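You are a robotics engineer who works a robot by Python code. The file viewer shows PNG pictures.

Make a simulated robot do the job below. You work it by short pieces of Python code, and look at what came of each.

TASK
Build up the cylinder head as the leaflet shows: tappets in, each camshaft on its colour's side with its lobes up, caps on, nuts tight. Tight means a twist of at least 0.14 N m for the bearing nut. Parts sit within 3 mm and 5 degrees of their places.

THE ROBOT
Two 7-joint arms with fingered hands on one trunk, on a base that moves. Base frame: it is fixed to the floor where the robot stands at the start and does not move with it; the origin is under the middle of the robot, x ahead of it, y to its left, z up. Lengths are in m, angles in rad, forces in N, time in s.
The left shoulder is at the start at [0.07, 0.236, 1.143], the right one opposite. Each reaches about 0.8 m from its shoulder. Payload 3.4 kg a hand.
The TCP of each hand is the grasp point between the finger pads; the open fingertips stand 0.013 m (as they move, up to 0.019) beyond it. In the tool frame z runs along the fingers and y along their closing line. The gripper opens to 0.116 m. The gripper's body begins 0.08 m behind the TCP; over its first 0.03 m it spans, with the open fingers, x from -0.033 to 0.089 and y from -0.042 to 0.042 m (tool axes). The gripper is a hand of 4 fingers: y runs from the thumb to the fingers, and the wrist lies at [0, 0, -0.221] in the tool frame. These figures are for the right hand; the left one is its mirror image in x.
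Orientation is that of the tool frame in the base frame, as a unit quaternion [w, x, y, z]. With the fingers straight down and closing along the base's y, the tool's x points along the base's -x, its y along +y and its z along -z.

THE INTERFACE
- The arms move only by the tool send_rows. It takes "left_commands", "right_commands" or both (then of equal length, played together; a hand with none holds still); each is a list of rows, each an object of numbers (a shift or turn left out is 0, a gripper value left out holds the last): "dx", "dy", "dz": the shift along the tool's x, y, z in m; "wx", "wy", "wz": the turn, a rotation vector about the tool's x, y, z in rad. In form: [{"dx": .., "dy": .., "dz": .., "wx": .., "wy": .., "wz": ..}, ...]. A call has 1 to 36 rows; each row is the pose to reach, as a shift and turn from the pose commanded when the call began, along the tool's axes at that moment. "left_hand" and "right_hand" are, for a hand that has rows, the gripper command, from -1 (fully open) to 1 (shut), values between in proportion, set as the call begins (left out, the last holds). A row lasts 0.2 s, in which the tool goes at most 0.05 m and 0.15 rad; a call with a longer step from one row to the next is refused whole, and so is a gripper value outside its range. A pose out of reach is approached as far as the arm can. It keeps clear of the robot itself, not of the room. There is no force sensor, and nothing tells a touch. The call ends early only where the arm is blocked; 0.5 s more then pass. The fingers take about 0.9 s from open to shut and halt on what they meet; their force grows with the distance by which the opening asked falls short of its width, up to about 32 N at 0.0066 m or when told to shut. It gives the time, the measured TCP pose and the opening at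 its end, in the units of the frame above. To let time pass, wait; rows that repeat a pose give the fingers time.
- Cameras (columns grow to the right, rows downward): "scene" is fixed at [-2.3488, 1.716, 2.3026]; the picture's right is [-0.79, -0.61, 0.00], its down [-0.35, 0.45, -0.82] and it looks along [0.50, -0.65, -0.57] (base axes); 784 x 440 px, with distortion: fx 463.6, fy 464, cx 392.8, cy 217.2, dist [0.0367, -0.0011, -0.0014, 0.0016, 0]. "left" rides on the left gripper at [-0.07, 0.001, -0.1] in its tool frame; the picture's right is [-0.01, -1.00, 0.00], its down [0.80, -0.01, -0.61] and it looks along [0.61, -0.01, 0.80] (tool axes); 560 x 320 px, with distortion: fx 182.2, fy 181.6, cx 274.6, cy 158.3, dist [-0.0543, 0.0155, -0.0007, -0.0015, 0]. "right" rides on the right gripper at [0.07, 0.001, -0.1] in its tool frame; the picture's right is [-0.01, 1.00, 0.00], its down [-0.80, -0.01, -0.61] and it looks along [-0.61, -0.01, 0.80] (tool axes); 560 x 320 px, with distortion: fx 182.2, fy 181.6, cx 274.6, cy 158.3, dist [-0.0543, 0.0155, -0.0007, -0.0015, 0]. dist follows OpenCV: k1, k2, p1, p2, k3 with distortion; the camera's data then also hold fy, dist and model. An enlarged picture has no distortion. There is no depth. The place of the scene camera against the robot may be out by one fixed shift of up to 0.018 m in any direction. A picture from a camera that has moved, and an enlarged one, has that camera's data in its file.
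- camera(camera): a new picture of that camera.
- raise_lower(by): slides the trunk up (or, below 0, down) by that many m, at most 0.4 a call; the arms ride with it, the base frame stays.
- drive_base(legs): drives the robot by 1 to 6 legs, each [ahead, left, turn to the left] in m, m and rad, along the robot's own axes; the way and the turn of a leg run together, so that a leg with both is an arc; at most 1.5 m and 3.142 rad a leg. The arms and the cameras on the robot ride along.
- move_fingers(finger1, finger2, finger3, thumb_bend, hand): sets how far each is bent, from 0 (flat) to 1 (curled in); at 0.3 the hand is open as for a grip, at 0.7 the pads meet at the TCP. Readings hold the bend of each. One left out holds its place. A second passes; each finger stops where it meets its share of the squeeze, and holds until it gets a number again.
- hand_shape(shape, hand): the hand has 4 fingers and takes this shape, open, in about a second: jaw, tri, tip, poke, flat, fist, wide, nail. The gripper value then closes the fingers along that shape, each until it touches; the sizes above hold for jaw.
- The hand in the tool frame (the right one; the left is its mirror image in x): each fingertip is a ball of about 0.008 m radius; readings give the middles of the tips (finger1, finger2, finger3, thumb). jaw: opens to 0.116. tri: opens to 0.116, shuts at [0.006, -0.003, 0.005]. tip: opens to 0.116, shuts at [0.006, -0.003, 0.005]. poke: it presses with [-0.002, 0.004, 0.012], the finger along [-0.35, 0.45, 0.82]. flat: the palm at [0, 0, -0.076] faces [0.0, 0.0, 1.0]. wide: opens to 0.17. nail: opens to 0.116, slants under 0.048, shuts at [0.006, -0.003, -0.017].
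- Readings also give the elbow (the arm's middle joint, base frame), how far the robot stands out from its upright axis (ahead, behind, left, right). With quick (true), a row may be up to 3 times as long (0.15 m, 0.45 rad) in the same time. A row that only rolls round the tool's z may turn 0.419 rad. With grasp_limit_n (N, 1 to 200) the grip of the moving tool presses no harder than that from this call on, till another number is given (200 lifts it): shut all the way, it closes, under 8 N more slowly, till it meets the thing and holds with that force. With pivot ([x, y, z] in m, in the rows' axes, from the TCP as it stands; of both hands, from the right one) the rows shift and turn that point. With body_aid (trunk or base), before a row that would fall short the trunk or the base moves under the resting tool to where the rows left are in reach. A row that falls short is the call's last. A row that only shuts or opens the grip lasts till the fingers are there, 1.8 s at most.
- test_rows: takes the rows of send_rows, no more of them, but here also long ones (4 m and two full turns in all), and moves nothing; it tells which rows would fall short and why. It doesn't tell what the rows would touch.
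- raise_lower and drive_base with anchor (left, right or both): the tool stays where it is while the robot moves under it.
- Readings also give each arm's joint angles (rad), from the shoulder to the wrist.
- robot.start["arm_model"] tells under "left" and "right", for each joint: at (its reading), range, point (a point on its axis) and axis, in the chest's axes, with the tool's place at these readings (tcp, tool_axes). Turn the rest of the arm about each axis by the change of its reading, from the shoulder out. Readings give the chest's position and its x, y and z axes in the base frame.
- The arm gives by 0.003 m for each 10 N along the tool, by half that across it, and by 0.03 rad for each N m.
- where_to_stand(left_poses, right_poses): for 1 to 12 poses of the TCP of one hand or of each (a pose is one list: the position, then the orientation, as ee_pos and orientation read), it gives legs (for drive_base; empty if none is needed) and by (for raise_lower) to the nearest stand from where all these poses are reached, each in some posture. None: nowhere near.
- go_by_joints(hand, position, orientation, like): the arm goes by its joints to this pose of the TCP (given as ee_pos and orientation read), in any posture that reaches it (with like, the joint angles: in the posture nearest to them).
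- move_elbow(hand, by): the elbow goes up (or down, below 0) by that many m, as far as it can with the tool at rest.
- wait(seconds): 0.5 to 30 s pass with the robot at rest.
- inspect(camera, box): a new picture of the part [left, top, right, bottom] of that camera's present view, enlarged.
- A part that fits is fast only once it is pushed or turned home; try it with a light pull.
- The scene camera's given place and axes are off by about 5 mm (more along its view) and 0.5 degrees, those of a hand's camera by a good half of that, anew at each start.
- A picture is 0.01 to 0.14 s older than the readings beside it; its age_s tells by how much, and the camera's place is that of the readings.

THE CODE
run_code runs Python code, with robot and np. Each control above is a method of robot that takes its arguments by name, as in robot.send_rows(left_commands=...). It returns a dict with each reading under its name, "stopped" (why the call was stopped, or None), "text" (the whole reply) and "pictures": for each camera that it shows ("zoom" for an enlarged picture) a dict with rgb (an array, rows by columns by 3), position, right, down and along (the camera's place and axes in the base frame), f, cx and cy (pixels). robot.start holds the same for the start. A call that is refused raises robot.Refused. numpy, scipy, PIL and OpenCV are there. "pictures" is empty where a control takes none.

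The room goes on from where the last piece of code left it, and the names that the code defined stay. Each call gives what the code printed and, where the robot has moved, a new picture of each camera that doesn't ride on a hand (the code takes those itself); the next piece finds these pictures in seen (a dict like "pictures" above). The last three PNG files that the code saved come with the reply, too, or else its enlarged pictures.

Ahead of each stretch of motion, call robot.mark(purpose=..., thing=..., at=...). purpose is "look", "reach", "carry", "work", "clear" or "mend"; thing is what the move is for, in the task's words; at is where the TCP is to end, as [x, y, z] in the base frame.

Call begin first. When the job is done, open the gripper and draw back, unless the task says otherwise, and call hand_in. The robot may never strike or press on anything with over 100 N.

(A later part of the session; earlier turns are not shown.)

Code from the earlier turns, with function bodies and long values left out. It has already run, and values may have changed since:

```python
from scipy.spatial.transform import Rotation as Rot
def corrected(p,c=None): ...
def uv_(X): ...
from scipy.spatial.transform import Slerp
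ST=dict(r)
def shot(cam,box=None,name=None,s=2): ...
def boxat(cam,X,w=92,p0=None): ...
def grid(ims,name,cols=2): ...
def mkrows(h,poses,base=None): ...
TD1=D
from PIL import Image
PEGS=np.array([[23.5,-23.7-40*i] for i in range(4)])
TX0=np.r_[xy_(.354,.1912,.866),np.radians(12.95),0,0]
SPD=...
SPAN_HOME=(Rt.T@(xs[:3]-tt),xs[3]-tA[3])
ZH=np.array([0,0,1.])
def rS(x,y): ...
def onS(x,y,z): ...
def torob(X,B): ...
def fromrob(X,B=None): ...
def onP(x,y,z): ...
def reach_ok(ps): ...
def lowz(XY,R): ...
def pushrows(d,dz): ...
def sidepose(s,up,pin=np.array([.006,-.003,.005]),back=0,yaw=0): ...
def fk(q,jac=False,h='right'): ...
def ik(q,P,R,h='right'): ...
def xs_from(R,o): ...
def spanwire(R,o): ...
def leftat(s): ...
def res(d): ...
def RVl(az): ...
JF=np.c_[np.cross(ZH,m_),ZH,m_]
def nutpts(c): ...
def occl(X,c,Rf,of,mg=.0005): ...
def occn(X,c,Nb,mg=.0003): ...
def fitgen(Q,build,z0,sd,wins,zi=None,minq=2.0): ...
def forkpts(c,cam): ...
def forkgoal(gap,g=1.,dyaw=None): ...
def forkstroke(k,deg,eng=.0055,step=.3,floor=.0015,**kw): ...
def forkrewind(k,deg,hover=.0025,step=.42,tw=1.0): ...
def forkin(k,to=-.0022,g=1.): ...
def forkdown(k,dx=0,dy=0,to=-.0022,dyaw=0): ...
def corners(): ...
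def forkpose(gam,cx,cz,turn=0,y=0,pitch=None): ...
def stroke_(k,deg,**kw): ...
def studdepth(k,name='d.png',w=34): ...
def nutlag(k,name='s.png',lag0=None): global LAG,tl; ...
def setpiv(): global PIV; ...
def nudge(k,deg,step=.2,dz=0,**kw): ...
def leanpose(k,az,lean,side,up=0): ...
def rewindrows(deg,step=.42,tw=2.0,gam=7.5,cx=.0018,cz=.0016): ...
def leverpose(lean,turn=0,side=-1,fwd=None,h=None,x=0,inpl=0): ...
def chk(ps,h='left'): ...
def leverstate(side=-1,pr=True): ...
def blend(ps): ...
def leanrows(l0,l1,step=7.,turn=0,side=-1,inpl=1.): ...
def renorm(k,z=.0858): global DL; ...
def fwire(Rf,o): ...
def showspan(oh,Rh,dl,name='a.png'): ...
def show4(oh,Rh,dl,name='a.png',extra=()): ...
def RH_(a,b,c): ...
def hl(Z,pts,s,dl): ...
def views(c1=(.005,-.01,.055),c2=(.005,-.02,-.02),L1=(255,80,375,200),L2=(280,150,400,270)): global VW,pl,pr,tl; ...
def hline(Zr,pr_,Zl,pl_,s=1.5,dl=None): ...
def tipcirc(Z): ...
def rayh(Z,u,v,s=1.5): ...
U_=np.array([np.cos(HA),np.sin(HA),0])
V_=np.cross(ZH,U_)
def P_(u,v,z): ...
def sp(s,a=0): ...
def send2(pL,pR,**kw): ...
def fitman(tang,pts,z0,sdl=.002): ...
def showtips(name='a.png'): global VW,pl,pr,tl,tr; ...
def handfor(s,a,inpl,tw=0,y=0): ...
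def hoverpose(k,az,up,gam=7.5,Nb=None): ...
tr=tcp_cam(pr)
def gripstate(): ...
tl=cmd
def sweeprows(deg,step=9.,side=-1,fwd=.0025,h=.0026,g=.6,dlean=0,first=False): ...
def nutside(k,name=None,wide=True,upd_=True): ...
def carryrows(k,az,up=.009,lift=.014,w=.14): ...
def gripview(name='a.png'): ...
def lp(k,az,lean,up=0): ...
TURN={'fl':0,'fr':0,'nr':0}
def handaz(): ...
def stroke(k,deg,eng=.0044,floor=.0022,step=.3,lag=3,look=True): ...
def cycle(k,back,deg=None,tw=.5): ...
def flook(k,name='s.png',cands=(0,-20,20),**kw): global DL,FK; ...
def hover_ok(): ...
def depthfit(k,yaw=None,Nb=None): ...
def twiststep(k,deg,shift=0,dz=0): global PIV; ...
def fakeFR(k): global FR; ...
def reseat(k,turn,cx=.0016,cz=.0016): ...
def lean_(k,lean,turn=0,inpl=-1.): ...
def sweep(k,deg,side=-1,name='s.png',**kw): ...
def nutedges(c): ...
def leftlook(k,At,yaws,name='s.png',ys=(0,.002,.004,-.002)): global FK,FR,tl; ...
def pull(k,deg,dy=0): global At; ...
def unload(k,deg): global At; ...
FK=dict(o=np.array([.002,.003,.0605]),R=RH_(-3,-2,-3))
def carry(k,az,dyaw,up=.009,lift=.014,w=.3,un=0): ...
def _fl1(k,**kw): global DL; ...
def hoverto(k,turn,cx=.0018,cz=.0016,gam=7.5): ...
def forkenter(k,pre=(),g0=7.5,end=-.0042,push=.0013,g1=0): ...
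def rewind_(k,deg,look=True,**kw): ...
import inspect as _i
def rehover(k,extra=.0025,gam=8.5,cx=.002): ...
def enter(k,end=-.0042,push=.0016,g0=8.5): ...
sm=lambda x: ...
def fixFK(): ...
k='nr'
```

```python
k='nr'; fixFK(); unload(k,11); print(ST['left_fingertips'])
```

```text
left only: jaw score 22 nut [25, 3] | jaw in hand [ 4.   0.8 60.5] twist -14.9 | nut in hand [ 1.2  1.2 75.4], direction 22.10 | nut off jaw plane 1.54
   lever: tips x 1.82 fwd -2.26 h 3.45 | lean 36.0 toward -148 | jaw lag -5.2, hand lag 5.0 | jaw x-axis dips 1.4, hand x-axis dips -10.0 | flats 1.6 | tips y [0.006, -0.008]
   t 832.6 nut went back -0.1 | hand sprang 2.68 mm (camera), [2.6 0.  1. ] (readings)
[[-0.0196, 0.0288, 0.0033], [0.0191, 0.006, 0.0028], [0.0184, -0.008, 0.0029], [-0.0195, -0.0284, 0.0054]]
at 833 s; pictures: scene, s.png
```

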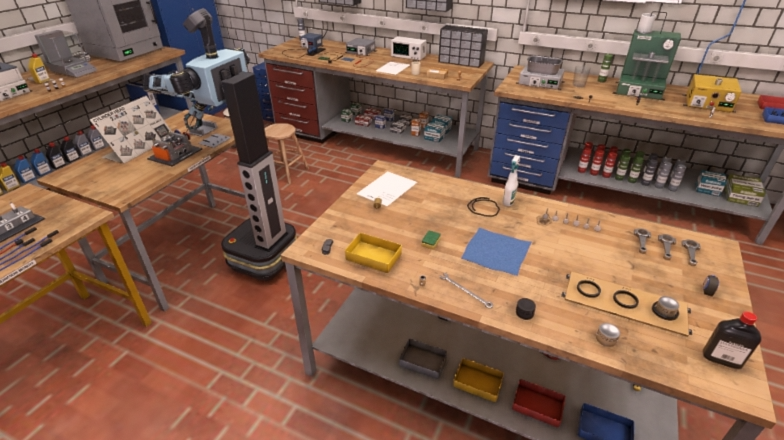

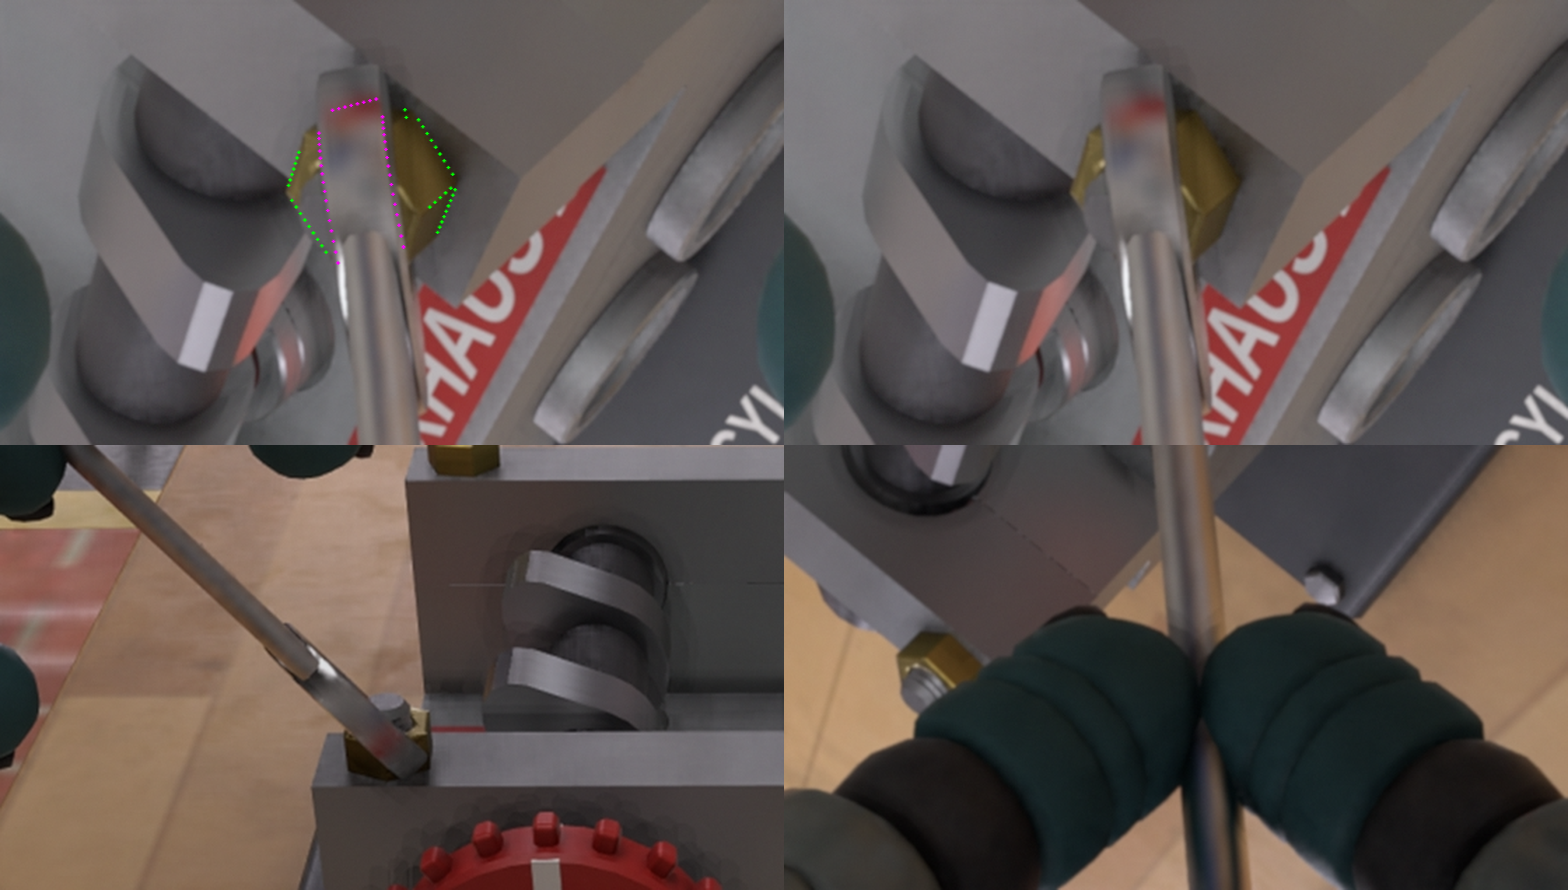

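```python
k='nr'; fixFK(); d=pull(k,18.5); print(ST['left_fingertips'])
```

```text
left only: jaw score 16 nut [20, 6] | jaw in hand [ 2.4  4.9 60.5] twist -14.9 | nut in hand [ 2.4  1.1 74.9], direction 22.49 | nut off jaw plane -2.56
   lever: tips x -2.44 fwd 1.30 h 5.38 | lean 38.9 toward -154 | jaw lag 9.5, hand lag 18.0 | jaw x-axis dips 3.9, hand x-axis dips -9.6 | flats 56.4 | tips y [0.0098, -0.0076]
   t 834.0 nut turned 5.2 of 18.5, 60 past seat | hand gave 1.39 mm (camera), [-1.6  0.2 -0.6] (readings) [1.499, 0.01, -2.244, 2.063, -2.32, 1.576, -0.763]
[[-0.0196, 0.0288, 0.0033], [0.0196, 0.0098, 0.0052], [0.0193, -0.0076, 0.0044], [-0.0195, -0.0284, 0.0054]]
at 834 s; pictures: scene, s.png
```

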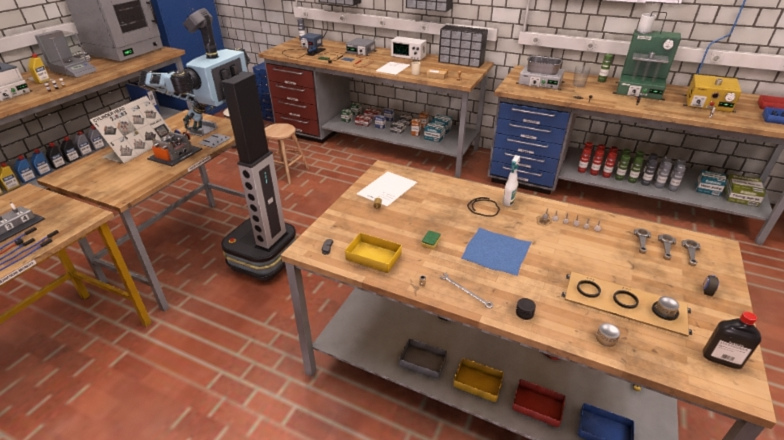

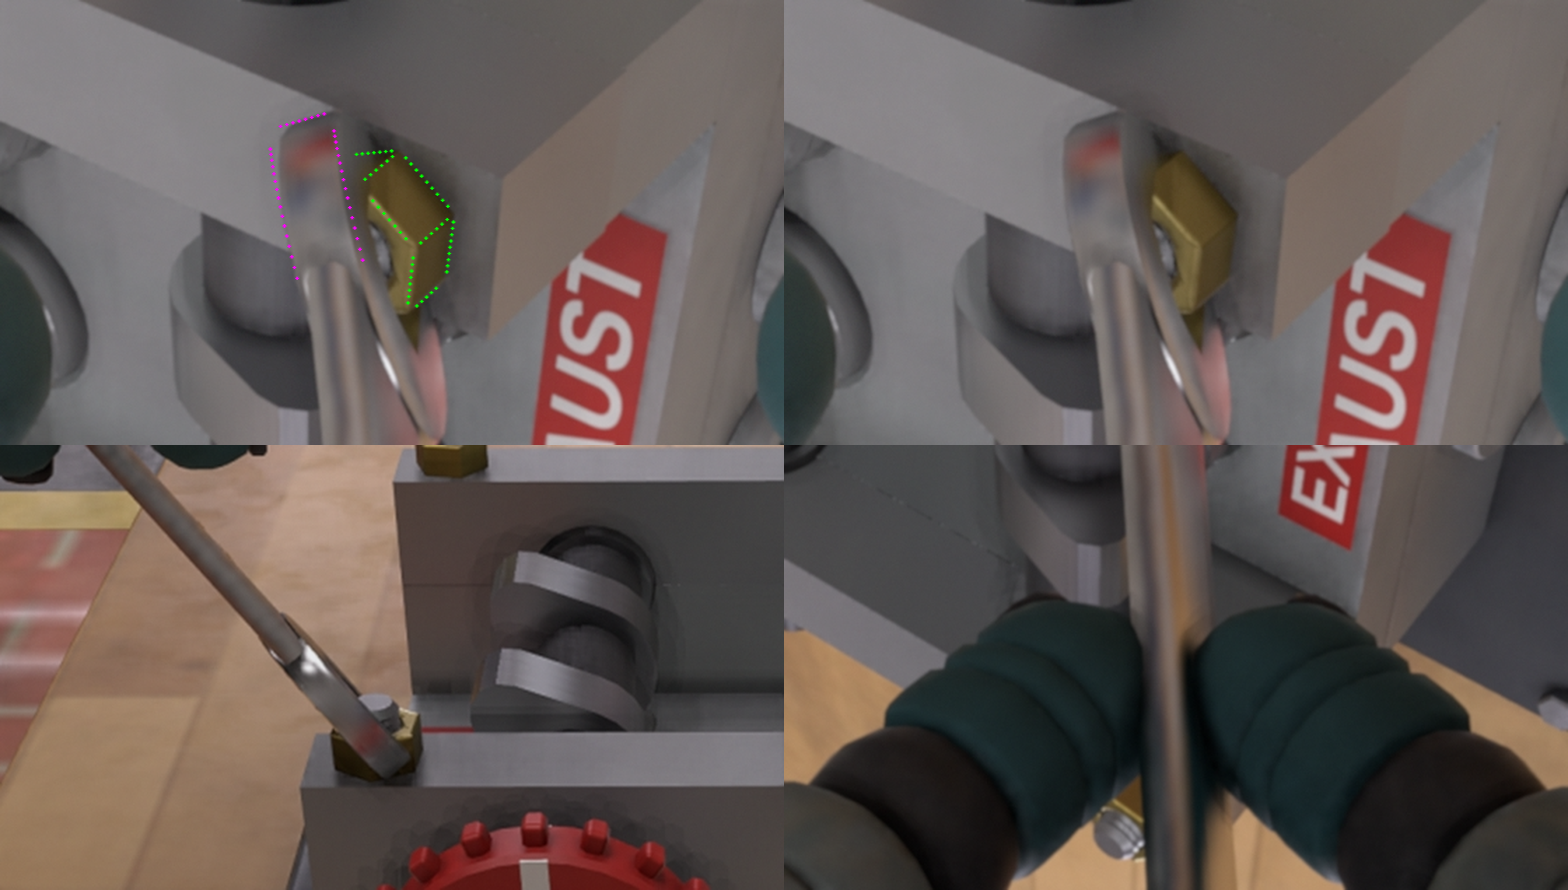

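```python
Zl=shot('left',(205,120,355,300)); pin=tl[0]+tl[1]@np.array([.019,0,.003]); Zr=shot('right',boxat('right',pin,w=110)); Z2=shot('right'); Z3=shot('left')
f=lambda a:np.array(Image.fromarray(a['rgb']).resize((784,448),Image.LANCZOS))
Image.fromarray(Zl['rgb']).save('a.png'); grid([f(Zr),f(Z2),f(Z3),f(shot('left',(225,135,335,198)))],'b.png')
```

```text
at 834 s; pictures: a.png, b.png
```

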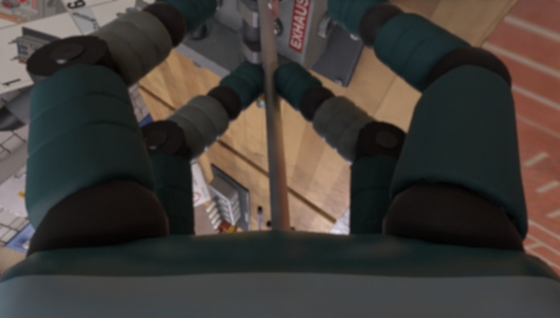

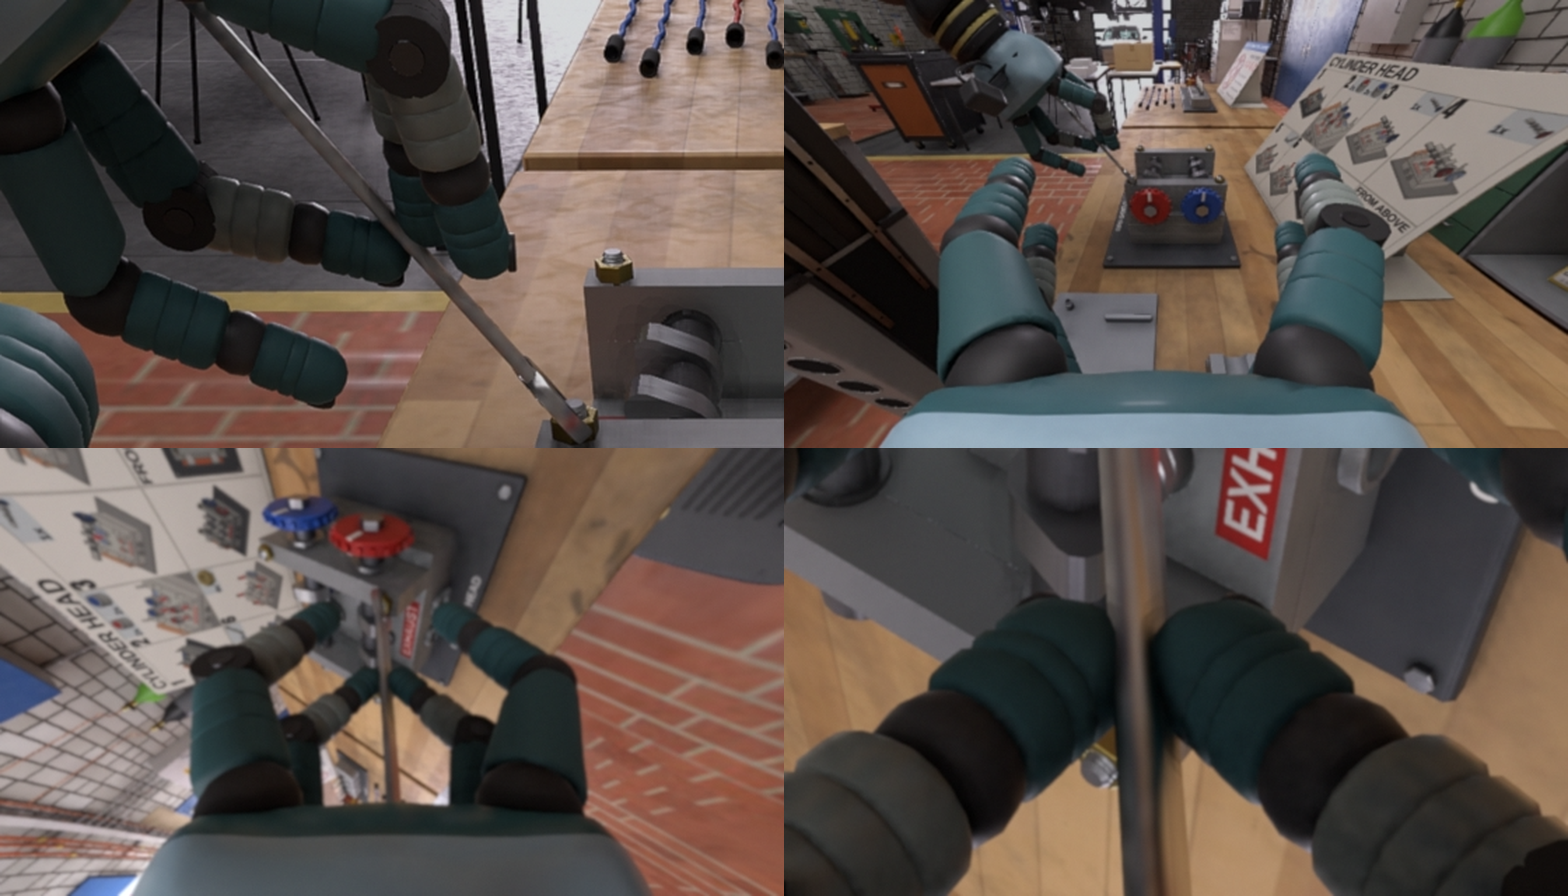

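```python
k='nr'; fixFK(); unload(k,11); print(ST['left_fingertips'])
```

```text
left only: jaw score 23 nut [32, 6] | jaw in hand [ 0.9  4.4 60.5] twist -4.6 | nut in hand [ 1.2  1.3 75.4], direction 22.09 | nut off jaw plane -2.19
   lever: tips x -2.50 fwd 0.78 h 5.31 | lean 38.9 toward -153 | jaw lag 7.4, hand lag 7.2 | jaw x-axis dips -1.8, hand x-axis dips -9.8 | flats 56.6 | tips y [0.0067, -0.0088]
   t 835.2 nut went back 0.3 | hand sprang 1.44 mm (camera), [0.8 0.2 2. ] (readings)
[[-0.0196, 0.0288, 0.0033], [0.0189, 0.0067, 0.0022], [0.0183, -0.0088, 0.0034], [-0.0195, -0.0284, 0.0054]]
at 835 s; pictures: scene, s.png
```

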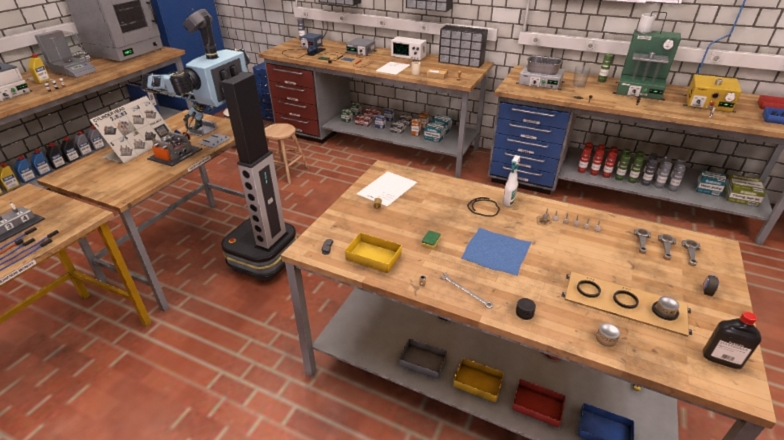

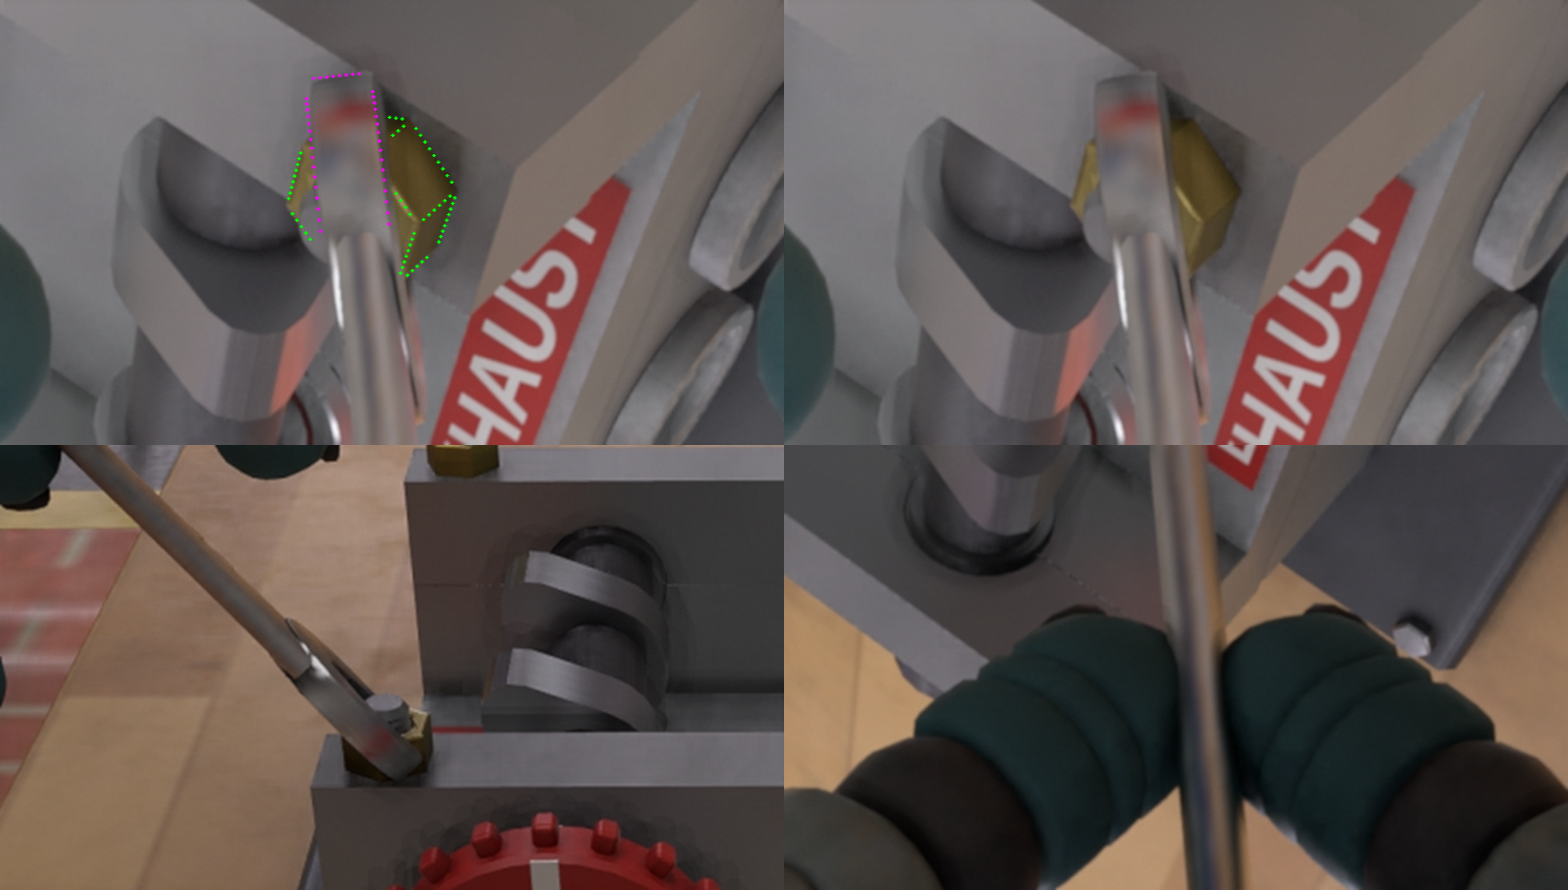

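```python
print(SPAN_HOME); print(SPD)
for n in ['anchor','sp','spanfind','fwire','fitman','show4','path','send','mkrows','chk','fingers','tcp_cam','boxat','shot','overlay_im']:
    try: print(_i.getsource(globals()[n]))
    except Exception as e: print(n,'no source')
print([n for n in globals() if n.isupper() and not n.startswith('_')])
Zr=shot('right',(200,190,300,280)); Image.fromarray(Zr['rgb']).save('a.png')
```

```text
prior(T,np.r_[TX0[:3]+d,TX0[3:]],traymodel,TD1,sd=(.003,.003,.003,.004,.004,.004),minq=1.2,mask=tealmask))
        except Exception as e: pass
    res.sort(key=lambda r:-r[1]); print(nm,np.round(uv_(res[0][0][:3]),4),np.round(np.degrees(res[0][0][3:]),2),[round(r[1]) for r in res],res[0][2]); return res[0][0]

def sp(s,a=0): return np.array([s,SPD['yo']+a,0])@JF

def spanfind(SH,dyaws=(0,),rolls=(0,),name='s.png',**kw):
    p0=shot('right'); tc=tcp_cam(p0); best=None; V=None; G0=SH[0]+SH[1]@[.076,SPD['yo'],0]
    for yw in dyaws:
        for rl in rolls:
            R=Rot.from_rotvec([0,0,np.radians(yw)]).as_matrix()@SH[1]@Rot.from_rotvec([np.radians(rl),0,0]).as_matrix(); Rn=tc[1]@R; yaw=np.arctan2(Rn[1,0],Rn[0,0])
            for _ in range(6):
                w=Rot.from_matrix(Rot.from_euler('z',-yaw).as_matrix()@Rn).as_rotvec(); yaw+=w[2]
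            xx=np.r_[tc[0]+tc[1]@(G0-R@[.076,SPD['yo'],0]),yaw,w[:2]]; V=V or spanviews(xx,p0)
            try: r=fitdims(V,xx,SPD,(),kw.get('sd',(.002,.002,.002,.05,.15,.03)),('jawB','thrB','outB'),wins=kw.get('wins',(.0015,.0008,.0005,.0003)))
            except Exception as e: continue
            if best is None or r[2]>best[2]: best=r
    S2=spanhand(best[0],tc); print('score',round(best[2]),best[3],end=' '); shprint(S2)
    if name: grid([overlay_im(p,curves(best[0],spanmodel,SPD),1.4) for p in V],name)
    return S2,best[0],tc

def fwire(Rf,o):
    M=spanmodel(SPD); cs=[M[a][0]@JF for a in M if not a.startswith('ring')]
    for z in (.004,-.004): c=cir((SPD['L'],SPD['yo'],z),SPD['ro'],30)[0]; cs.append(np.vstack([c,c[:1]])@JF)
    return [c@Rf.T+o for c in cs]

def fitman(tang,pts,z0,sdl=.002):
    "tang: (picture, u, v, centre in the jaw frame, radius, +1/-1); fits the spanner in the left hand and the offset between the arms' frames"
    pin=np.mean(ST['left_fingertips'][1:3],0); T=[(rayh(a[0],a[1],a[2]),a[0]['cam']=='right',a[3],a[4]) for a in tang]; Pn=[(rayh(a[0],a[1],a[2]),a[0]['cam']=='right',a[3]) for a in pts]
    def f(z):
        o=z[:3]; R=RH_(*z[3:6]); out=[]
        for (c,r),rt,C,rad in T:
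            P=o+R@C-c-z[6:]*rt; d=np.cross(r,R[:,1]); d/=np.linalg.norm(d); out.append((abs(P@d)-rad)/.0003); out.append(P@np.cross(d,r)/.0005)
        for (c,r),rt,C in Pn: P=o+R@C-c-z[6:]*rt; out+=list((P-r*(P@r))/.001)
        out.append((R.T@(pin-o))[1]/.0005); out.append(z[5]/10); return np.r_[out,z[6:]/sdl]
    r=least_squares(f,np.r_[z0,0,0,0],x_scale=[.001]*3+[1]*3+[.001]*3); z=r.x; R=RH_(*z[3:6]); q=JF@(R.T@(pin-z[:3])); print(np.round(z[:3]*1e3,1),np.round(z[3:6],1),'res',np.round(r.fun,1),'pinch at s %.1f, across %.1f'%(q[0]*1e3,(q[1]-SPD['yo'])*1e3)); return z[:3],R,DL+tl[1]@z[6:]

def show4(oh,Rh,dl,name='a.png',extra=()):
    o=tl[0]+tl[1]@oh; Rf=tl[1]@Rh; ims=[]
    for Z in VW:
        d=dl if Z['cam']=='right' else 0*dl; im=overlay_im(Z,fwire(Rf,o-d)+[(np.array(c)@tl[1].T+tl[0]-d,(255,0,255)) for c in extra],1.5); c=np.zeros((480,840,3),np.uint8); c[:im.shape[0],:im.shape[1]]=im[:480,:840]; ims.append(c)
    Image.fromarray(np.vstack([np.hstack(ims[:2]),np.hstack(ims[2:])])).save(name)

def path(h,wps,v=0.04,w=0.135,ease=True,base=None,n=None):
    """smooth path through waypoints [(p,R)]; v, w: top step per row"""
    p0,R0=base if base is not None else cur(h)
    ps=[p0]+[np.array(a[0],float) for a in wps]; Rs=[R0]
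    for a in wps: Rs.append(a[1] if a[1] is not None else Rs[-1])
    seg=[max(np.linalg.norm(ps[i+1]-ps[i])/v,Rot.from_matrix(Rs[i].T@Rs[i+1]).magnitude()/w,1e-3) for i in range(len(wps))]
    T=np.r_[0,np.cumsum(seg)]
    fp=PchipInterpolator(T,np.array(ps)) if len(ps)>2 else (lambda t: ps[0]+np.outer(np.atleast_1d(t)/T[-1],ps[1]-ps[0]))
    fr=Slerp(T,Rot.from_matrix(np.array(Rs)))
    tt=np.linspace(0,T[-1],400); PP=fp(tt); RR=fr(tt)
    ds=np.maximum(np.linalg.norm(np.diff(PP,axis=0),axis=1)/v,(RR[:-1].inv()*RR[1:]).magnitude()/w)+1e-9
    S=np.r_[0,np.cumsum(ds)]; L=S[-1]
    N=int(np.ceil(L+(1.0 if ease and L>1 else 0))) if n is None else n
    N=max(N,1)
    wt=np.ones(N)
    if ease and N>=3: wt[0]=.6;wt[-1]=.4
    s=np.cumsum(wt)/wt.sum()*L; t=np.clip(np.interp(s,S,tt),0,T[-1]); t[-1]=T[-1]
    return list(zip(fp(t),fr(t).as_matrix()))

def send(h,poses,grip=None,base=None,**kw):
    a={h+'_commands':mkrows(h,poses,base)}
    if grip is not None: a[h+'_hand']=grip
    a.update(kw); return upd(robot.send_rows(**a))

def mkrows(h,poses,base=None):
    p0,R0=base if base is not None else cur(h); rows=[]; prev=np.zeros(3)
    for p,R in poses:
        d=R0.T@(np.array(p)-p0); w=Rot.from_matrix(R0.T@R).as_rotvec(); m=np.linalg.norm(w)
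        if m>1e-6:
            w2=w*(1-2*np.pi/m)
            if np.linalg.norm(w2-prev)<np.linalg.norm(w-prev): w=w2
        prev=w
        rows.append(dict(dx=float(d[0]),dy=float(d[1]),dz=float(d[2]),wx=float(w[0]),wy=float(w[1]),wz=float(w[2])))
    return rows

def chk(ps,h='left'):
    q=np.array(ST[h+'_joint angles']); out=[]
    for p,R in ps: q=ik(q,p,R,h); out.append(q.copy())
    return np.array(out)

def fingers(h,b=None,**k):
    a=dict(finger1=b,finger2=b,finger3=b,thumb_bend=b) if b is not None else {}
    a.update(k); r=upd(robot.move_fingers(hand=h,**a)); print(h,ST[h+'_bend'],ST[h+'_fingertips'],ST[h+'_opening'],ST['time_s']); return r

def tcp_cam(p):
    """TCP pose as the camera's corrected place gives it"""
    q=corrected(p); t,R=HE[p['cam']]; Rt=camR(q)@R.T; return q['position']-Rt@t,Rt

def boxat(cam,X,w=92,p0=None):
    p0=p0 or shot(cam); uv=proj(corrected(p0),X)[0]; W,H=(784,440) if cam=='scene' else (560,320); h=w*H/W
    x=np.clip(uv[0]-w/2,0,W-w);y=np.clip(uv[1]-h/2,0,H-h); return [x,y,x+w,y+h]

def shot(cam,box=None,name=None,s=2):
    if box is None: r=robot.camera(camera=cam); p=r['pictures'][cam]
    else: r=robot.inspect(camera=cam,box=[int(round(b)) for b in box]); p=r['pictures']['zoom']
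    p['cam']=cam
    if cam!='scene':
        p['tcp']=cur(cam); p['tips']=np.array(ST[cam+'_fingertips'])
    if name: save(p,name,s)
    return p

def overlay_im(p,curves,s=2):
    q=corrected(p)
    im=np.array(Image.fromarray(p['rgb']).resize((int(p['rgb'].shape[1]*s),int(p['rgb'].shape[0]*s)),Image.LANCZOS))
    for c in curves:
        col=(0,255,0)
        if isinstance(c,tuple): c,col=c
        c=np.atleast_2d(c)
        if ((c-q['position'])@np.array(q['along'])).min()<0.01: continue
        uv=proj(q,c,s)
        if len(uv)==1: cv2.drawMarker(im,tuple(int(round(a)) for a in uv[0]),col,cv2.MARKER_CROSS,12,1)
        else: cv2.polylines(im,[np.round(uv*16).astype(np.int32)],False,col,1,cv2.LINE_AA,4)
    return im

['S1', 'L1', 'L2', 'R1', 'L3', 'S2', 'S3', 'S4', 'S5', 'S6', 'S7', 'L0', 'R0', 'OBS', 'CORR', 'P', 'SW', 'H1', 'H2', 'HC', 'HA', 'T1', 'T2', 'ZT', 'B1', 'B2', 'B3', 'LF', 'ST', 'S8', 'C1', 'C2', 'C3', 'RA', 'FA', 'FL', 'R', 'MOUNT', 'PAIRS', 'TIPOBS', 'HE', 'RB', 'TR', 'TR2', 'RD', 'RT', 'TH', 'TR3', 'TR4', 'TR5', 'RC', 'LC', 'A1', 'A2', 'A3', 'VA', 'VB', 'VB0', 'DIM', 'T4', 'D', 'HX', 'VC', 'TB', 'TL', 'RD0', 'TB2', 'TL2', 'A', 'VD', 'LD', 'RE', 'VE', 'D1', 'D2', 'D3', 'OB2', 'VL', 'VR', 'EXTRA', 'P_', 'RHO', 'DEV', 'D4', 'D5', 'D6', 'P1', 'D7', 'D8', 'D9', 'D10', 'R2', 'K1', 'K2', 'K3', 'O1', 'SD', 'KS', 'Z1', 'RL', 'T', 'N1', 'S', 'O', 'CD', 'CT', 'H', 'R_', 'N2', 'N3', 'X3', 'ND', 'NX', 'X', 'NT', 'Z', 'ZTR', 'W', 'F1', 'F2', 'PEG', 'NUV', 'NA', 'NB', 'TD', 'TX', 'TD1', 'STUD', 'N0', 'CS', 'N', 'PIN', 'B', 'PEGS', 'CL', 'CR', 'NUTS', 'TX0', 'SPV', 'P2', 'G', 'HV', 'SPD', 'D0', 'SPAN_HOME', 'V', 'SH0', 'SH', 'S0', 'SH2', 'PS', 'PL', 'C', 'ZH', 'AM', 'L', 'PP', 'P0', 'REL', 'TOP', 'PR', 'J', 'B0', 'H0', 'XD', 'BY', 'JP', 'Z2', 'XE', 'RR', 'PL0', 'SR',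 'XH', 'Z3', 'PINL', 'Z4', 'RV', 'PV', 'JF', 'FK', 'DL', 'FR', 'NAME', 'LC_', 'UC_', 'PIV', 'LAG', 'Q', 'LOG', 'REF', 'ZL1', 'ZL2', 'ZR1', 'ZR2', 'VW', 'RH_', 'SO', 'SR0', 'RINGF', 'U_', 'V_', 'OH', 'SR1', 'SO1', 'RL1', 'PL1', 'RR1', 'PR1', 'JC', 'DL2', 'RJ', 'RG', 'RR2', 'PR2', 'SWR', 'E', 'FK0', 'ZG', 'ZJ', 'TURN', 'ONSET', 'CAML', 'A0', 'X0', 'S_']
at 835 s; pictures: a.png
```

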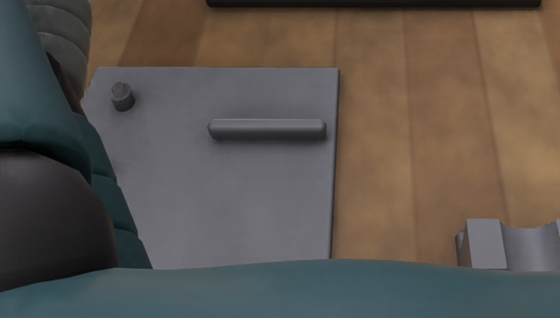

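```python
print(SPAN_HOME); print(SPD); print(TD1); print(TX0, uv_(TX0[:3])); print(JF); print(PEGS)
import glob,os
print(sorted(glob.glob('*.png'),key=os.path.getmtime)[-30:])
```

```text
(array([ 0.1044, -0.1585,  0.0147]), np.float64(1.5581731254317115))
{'g': np.float64(0.00690955772149288), 'c': np.float64(0.0042347734578241595), 'tip': 0.009, 't': 0.0027, 'th': 0.003, 'R': np.float64(0.014840776058375204), 'oc': np.float64(0.001740838583504088), 'L': np.float64(0.15040375476512863), 'ro': np.float64(0.01017232252927845), 'rt': 0.004, 'w1': np.float64(0.006007331371449355), 'w2': np.float64(0.007200659900609277), 'ang': np.float64(0.27057433909480094), 'yo': np.float64(0.0027202996661788584)}
{'pu': np.float64(0.023492763881145018), 'pv': np.float64(0.02370940259024097), 'ps': 0.04, 'W': np.float64(0.16722534364598313), 'hs': np.float64(0.009888837103087456), 'hp': np.float64(0.014941622538547401), 'rs': np.float64(0.00545024844527042), 'rp': np.float64(0.002552936435677573), 'ez': -0.0005}
[0.3008 0.2672 0.866  0.226  0.     0.    ] [0.354  0.1912 0.866 ]
[[ 0.2673  0.     -0.9636]
 [-0.9636  0.     -0.2673]
 [ 0.      1.      0.    ]]
[[  23.5  -23.7]
 [  23.5  -63.7]
 [  23.5 -103.7]
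 [  23.5 -143.7]]
['n2.png', 'n3.png', 'n.png', 't0.png', 't1.png', 'f1.png', 'f2.png', 'w0.png', 'w2.png', 'z0.png', 'w1.png', 'p.png', 'm.png', 't2.png', 't.png', 'r0.png', 's2.png', 's1.png', 'g.png', 'z.png', 'sc.png', 'l.png', 'r.png', 's-25.png', 's25.png', 'e.png', 'd.png', 'b.png', 's.png', 'a.png']
at 835 s; pictures: none, as the robot has not moved
```

```python
def onplane(Z,u,v,z):
    q=corrected(Z); d=np.array(q['along'])+np.array(q['right'])*(u-q['cx'])/q['f']+np.array(q['down'])*(v-q['cy'])/q['f']; c=np.array(q['position']); return c+d*(z-c[2])/d[2]
for nm,u,v,z in [('top far L',213,119,.8783),('top far R',324,119,.8783),('top near L',211,129,.8783),('top near R',326,129,.8783),('base near L',211,140,.866),('base near R',324,140,.866),('tray far corner',340,68,.866),('tray left corner',96,67,.866),('peg base',123,104,.866)]:
    print(nm,np.round(uv_(onplane(Zr,u,v,z)),4))
Rtr=Rot.from_euler('z',TX0[3]).as_matrix(); HOME_o=TX0[:3]+Rtr@SPAN_HOME[0]; HOME_R=Rtr@Rot.from_euler('z',SPAN_HOME[1]).as_matrix()
print(uv_(HOME_o), uv_(HOME_o+HOME_R@[SPD['L'],SPD['yo'],0]), uv_(HOME_o+HOME_R@[0.06,SPD['yo'],0]))
print('text side in fork frame', np.array([0,0,1.])@JF, 'handle dir',np.array([1.,0,0])@JF,'span y',np.array([0,1.,0])@JF)
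print({k:v for k,v in ST.items() if 'chest' in k or 'elbow' in k or 'stand' in k})
```

```text
top far L [0.4306 0.1463 0.8783]
top far R [0.4862 0.1461 0.8783]
top near L [0.4307 0.1408 0.8783]
top near R [0.4875 0.1406 0.8783]
base near L [0.4284 0.1423 0.866 ]
base near R [0.4858 0.142  0.866 ]
tray far corner [0.4925 0.1858 0.866 ]
tray left corner [0.3544 0.1871 0.866 ]
peg base [0.3772 0.1633 0.866 ]
[0.4575 0.0322 0.8807] [0.4575 0.1826 0.8807] [0.4559 0.0922 0.8807]
text side in fork frame [0. 1. 0.] handle dir [ 0.2673  0.     -0.9636] span y [-0.9636  0.     -0.2673]
{'left_elbow': [0.2969, 0.5364, 1.37], 'right_elbow': [0.3543, -0.1108, 1.329], 'stands out': [0.505, 0.263, 0.298, 0.505], 'chest position': [0.0221, 0.254, 1.4202], 'chest axes': [[0.9722, 0.2341, -0.0027], [-0.2341, 0.9722, 0.0014], [0.003, -0.0007, 1.0]]}
at 835 s; pictures: none, as the robot has not moved
```

```python
Za=shot('right',boxat('right',P_(.518,.275,.955),w=110)); Zb=shot('right',boxat('right',P_(.518,.40,.975),w=92)); Zc=shot('left',(170,30,390,155)); Zd=shot('left',(0,0,200,114))
grid([f(Za),f(Zb),f(Zc),f(Zd)],'b.png')
for k in ('nl','fl','fr'):
    try: z,o=depthfit(k)
    except Exception as e: print(k,e)
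```

```text
nl depth [10.1  10.1  10.1  10.1  11.52] counted 10.50 [34, 32, 30] flats 19.4 [0.4545 0.4289 0.9744]
fl depth [10.21 10.21 10.21 10.2  10.2 ] counted 10.10 [34, 33, 24] flats 28.3 [0.584  0.4333 0.9726]
fr depth [10.28  9.83  9.83  9.88 11.19] counted 10.20 [31, 32, 24] flats 14.0 [0.5831 0.3065 0.9734]
at 835 s; pictures: b.png
```

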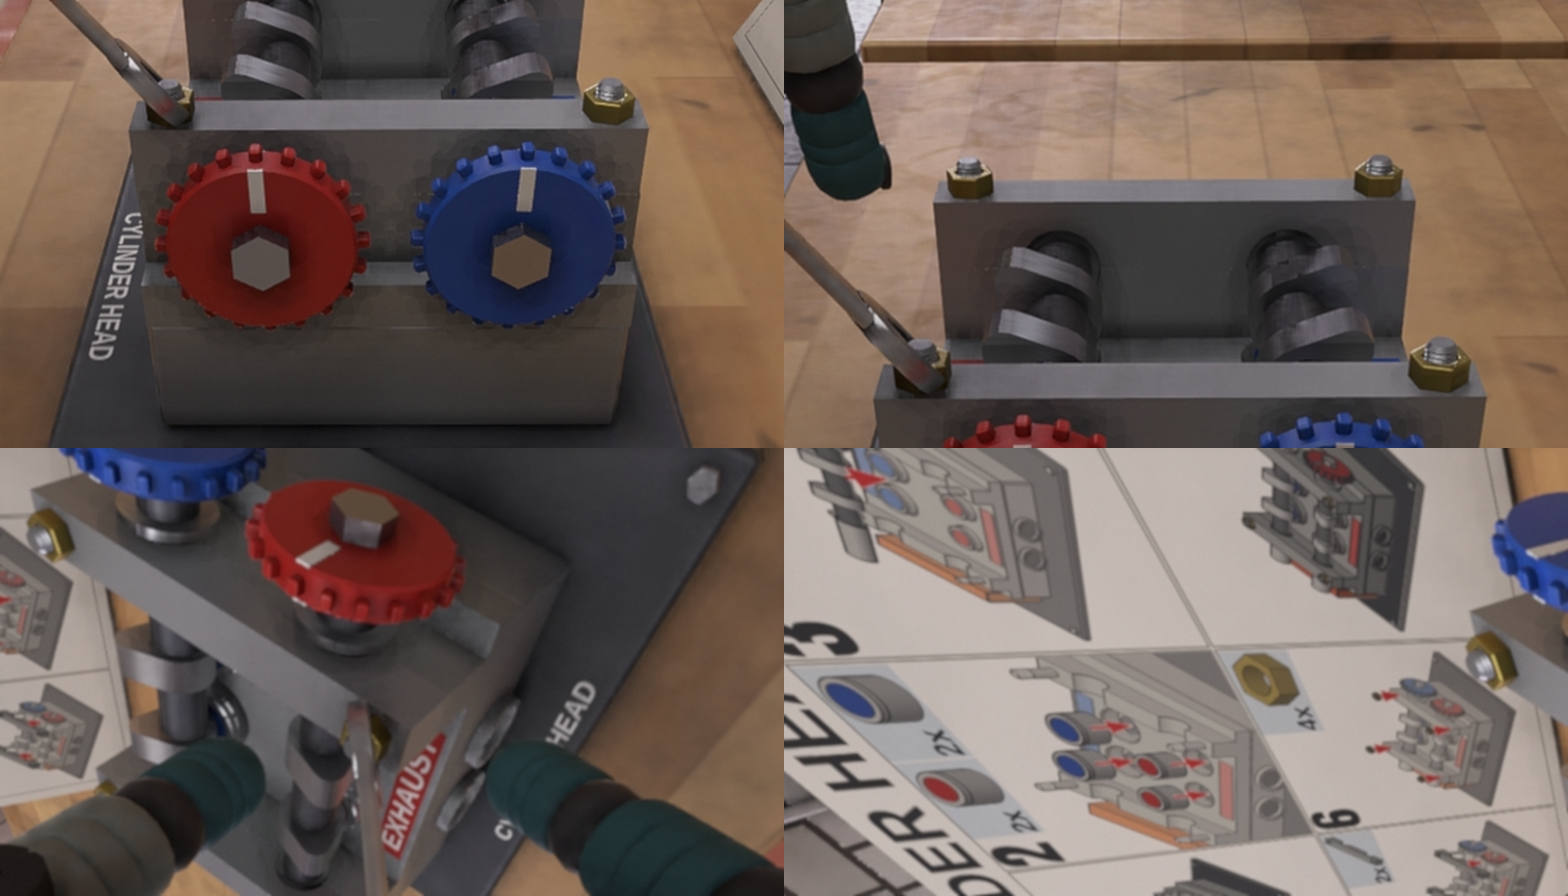

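```python
FK['o']=np.array([1.2,3.6,61.5])*1e-3; FK['R']=Rot.from_rotvec(np.radians([-3.5,-3.6,-4.0])).as_matrix(); gripstate()
RXZ=Rot.from_rotvec(np.radians([-3.5,0,-3.5])).as_matrix(); PINH=np.mean(ST['left_fingertips'][1:3],0)
def Rlay(p,rho):
    p,rho=np.radians([p,rho]); d=np.sin(rho)*U_-np.cos(rho)*ZH; x=np.cos(p)*V_+np.sin(p)*d; z=-np.sin(p)*V_+np.cos(p)*d
    return np.c_[x,np.cross(z,x),z]@RXZ.T
def laypose(pin,p,rho): R=Rlay(p,rho); return np.array(pin)-R@PINH,R
def handpts():
    P=[(np.array(a),.010) for a in ST['left_fingertips']]
    for x in (-.019,.019):
        for y in (-1,1): P+=[(np.array([x,y*(.037 if x>0 else .052),-.042]),.013),(np.array([x,y*.03,-.085]),.015)]
    for x in (-.085,.03):
        for y in (-.038,.038): P+=[(np.array([x,y*(1 if x>0 else .5),z]),.005) for z in (-.085,-.12)]
    P+=[(np.array([0,0,z]),.046) for z in (-.15,-.19,-.221)]; return P
def spanpts(): return [(FK['o']+FK['R']@sp(s),r) for s,r in ((0,.0175),(.03,.008),(.06,.008),(.09,.008),(.12,.008),(.15,.011))]
def boxd(X,lo,hi): return np.linalg.norm(np.maximum(np.maximum(np.array(lo)-X,X-np.array(hi)),0))
OBX={'head':((.44,.29,.86),(.60,.45,.986)),'sprockets':((.447,.258,.925),(.592,.28,.988)),'plate':((.415,.235,.86),(.625,.48,.872)),'pegs':((.371,.04,.86),(.383,.174,.881)),'tray':((.354,.024,.85),(.493,.191,.866)),'rest1':((.429,.066,.86),(.487,.073,.8783)),'rest2':((.429,.143,.86),(.487,.15,.8783)),'cradle':((.55,-.02,.86),(.70,.2,.90))}
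def clear(p,pts):
    out={n:min(boxd(uv_(p[0]+p[1]@a),*b)-r for a,r in pts) for n,b in OBX.items()}; n=min(out,key=out.get); return '%s %.0f'%(n,out[n]*1e3)
th=FK['o'].copy(); t0=tl[0]+tl[1]@th; Q=Rot.from_euler('z',np.radians(4)).as_matrix(); R0=Q@tl[1]
R1=Rlay(40,5); t1=P_(.460,.034,.866+.0148+.010)
sl=Slerp([0,1],Rot.from_matrix(np.array([R0,R1])))
pL=[(t0+ZH*.016*s-R0@th,R0) for s in (.15,.55,1)]
n=15; wt=np.ones(n); wt[0]=.45; wt[1]=.8; wt[-1]=.25; wt[-2]=.55; wt[-3]=.85
cp=np.array([t0+ZH*.016,t0+ZH*.05-V_*.06,t1+ZH*.11+V_*.02,t1])
for s in np.cumsum(wt)/wt.sum():
    b=np.array([(1-s)**3,3*s*(1-s)**2,3*s*s*(1-s),s**3]); R=sl([s]).as_matrix()[0]; pL.append((b@cp-R@th,R))
m=len(pL); E=P_(.47,-.05,1.087); pR=[(tr[0]+(E-tr[0])*sm((i+1)/8),tr[1]) for i in range(m)]
q=chk(pL); prev=tl
for p,a,pr in zip(pL,q,pR):
    RT=np.array([pr[0]+pr[1]@np.array(t) for t in ST['right_fingertips']]); dr=min(np.linalg.norm(RT-(p[0]+p[1]@x),axis=1).min()-r for x,r in handpts()+spanpts())
    print(np.round(uv_(p[0]+p[1]@th),3),np.round(a,2),clear(p,handpts()),'|',clear(p,spanpts()),'| right %.0f'%(dr*1e3),'step %.3f %.3f'%(np.linalg.norm(p[0]-prev[0]),Rot.from_matrix(prev[1].T@p[1]).magnitude())); prev=p
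fin=[laypose(P_(.460,.1025,.8853),40,10),laypose(P_(.460,.1025,.8845),40,40)]
print([clear(p,handpts()) for p in fin],np.round(chk(pL+fin)[-2:],2))
r=robot.test_rows(left_commands=mkrows('left',pL+fin,tl),right_commands=mkrows('right',pR+pR[-2:],tr)); print(r['text'][:600])
```

```text
pinch at s 61.3, handle -0.1 toward +x | ring at [ 47.4  -8.1 -81.2]
[0.449 0.301 0.989] [ 1.42 -0.03 -2.14  1.89 -2.18  1.67 -0.7 ] sprockets 39 | head -14 | right 36 step 0.004 0.070
[0.449 0.301 0.996] [ 1.43 -0.02 -2.12  1.9  -2.17  1.68 -0.7 ] sprockets 42 | head -8 | right 56 step 0.006 0.000
[0.449 0.301 1.003] [ 1.44 -0.02 -2.11  1.92 -2.16  1.69 -0.7 ] sprockets 47 | head -0 | right 81 step 0.007 0.000
[0.449 0.295 1.006] [ 1.46  0.01 -2.09  1.95 -2.16  1.66 -0.72] sprockets 52 | head 3 | right 110 step 0.006 0.041
[0.449 0.281 1.011] [ 1.48  0.04 -2.07  1.99 -2.17  1.61 -0.75] sprockets 60 | sprockets 6 | right 140 step 0.012 0.074
[0.45  0.26  1.014] [ 1.49  0.07 -2.04  2.01 -2.19  1.55 -0.79] sprockets 72 | sprockets 9 | right 161 step 0.017 0.092
[0.451 0.236 1.015] [ 1.49  0.09 -2.01  2.01 -2.2   1.47 -0.84] sprockets 73 | sprockets 19 | right 172 step 0.018 0.092
[0.452 0.211 1.013] [ 1.48  0.1  -1.99  1.99 -2.21  1.38 -0.89] sprockets 76 | sprockets 39 | right 169 step 0.020 0.092
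[0.453 0.185 1.009] [ 1.47  0.11 -1.98  1.96 -2.23  1.29 -0.95] sprockets 81 | sprockets 62 | right 156 step 0.022 0.092
[0.454 0.158 1.002] [ 1.44  0.11 -1.97  1.91 -2.24  1.19 -1.01] sprockets 89 | sprockets 86 | right 143 step 0.023 0.092
[0.455 0.132 0.993] [ 1.4   0.11 -1.96  1.84 -2.25  1.08 -1.07] sprockets 99 | rest2 100 | right 130 step 0.023 0.092
[0.457 0.107 0.981] [ 1.36  0.1  -1.96  1.77 -2.25  0.96 -1.15] sprockets 112 | rest1 92 | right 118 step 0.024 0.092
[0.458 0.084 0.966] [ 1.31  0.09 -1.97  1.68 -2.23  0.82 -1.24] sprockets 120 | rest1 73 | right 107 step 0.024 0.092
[0.459 0.065 0.949] [ 1.26  0.07 -1.98  1.57 -2.19  0.68 -1.35] rest1 107 | rest1 56 | right 100 step 0.024 0.092
[0.459 0.049 0.929] [ 1.21  0.05 -2.01  1.44 -2.08  0.53 -1.52] rest1 82 | rest1 39 | right 99 step 0.025 0.092
[0.46 0.04 0.91] [ 1.17  0.02 -2.05  1.32 -1.88  0.39 -1.75] rest1 59 | rest1 27 | right 100 step 0.022 0.078
[0.46  0.035 0.897] [ 1.12  0.   -2.05  1.22 -1.65  0.33 -2.02] rest1 44 | tray 16 | right 104 step 0.015 0.051
[0.46  0.034 0.891] [ 1.08  0.   -2.02  1.17 -1.55  0.33 -2.18] rest1 37 | tray 10 | right 107 step 0.007 0.023
['tray 8', 'rest1 -2'] [[ 1.02 -0.   -2.1   1.1  -1.67  0.21 -2.14]
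 [ 0.68  0.11 -1.85  1.24 -3.48  0.46 -1.15]]
right hand would fall short: row 8, 9, 10, 11, 12, 15, 17, 20 (row 8: joint 6 at its end (1 is at the shoulder); short by 0.007 m and 0.0 rad; the last pose is in reach with the trunk moved by -0.1 m; with body_aid the robot looks for a place from which the rows are in reach)
left fingertips at the last pose, as now bent (base frame): [[0.438, 0.175, 0.922], [0.43, 0.206, 0.89], [0.419, 0.205, 0.881], [0.395, 0.17, 0.884]]
right fingertips at the last pose, as now bent (base frame): [[0.549, 0.009, 1.106], [0.549, 0.008, 1.068], [0.42, -0.021, 1.067], [0.42, -0.022, 1.105]]
at 835 s; pictures: scene
```

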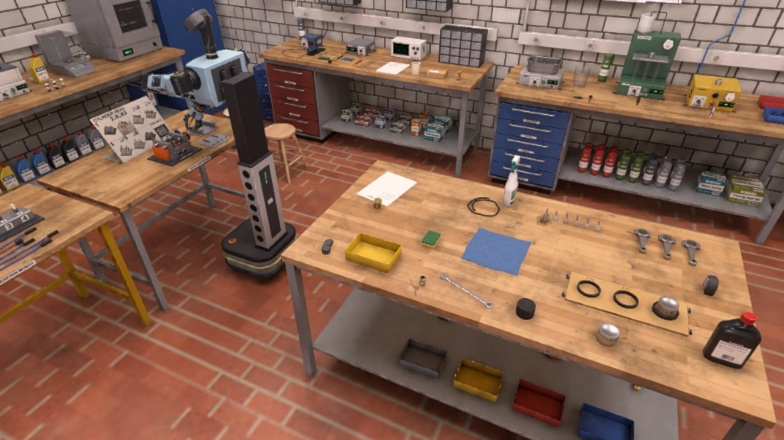

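```python
def trial(p,dz=0,rho0=5):
    R1=Rlay(p,rho0); sl=Slerp([0,1],Rot.from_matrix(np.array([R0,R1]))); ps=[]
    for s in np.linspace(0,1,15)[1:]:
        b=np.array([(1-s)**3,3*s*(1-s)**2,3*s*s*(1-s),s**3]); R=sl([s]).as_matrix()[0]; ps.append((b@cp-R@th-ZH*dz,R))
    ps+=[laypose(P_(.460,.1025,.8853-dz),p,r) for r in (rho0,12,19,26,33,40)]
    return ps
for dz in (0,-.08,-.16):
    for p in (15,25,35,45):
        q=chk(trial(p,dz)); print(dz,p,'q4 %.2f'%q[-6:,3].min(),'q5',np.round(q[-7:,4],2),'q6',np.round(q[-7:,5],2))
```

```text
0 15 q4 0.79 q5 [-1.85 -1.85 -2.04 -2.26 -2.48 -2.67 -2.83] q6 [0.92 0.81 0.75 0.75 0.78 0.85 0.93]
0 25 q4 0.96 q5 [-1.84 -1.8  -2.07 -2.39 -2.68 -2.92 -3.13] q6 [0.71 0.62 0.56 0.57 0.64 0.72 0.8 ]
0 35 q4 1.02 q5 [-1.72 -1.61 -2.01 -2.51 -2.84 -3.12 -3.37] q6 [0.46 0.42 0.31 0.37 0.46 0.53 0.58]
0 45 q4 1.01 q5 [-1.62 -1.48 -1.71 -2.24 -2.61 -2.89 -3.14] q6 [0.43 0.43 0.27 0.23 0.28 0.29 0.26]
-0.08 15 q4 1.17 q5 [-1.85 -1.89 -2.06 -2.24 -2.42 -2.59 -2.74] q6 [1.07 0.96 0.93 0.94 0.98 1.04 1.11]
-0.08 25 q4 1.30 q5 [-1.88 -1.9  -2.13 -2.37 -2.59 -2.8  -2.98] q6 [0.88 0.79 0.76 0.78 0.83 0.91 0.98]
-0.08 35 q4 1.37 q5 [-1.86 -1.85 -2.15 -2.45 -2.72 -2.95 -3.16] q6 [0.66 0.58 0.55 0.59 0.66 0.72 0.78]
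-0.08 45 q4 1.38 q5 [-1.7  -1.6  -2.08 -2.46 -2.73 -2.97 -3.2 ] q6 [0.38 0.34 0.28 0.37 0.44 0.49 0.51]
-0.16 15 q4 1.38 q5 [-1.79 -1.86 -2.   -2.16 -2.31 -2.46 -2.6 ] q6 [1.22 1.12 1.09 1.09 1.12 1.18 1.24]
-0.16 25 q4 1.51 q5 [-1.84 -1.89 -2.08 -2.27 -2.46 -2.64 -2.81] q6 [1.05 0.96 0.93 0.95 0.99 1.05 1.12]
-0.16 35 q4 1.59 q5 [-1.87 -1.9  -2.12 -2.35 -2.57 -2.78 -2.98] q6 [0.85 0.77 0.75 0.77 0.82 0.88 0.94]
-0.16 45 q4 1.62 q5 [-1.83 -1.81 -2.09 -2.36 -2.61 -2.83 -3.04] q6 [0.63 0.57 0.54 0.57 0.62 0.66 0.7 ]
at 835 s; pictures: none, as the robot has not moved
```

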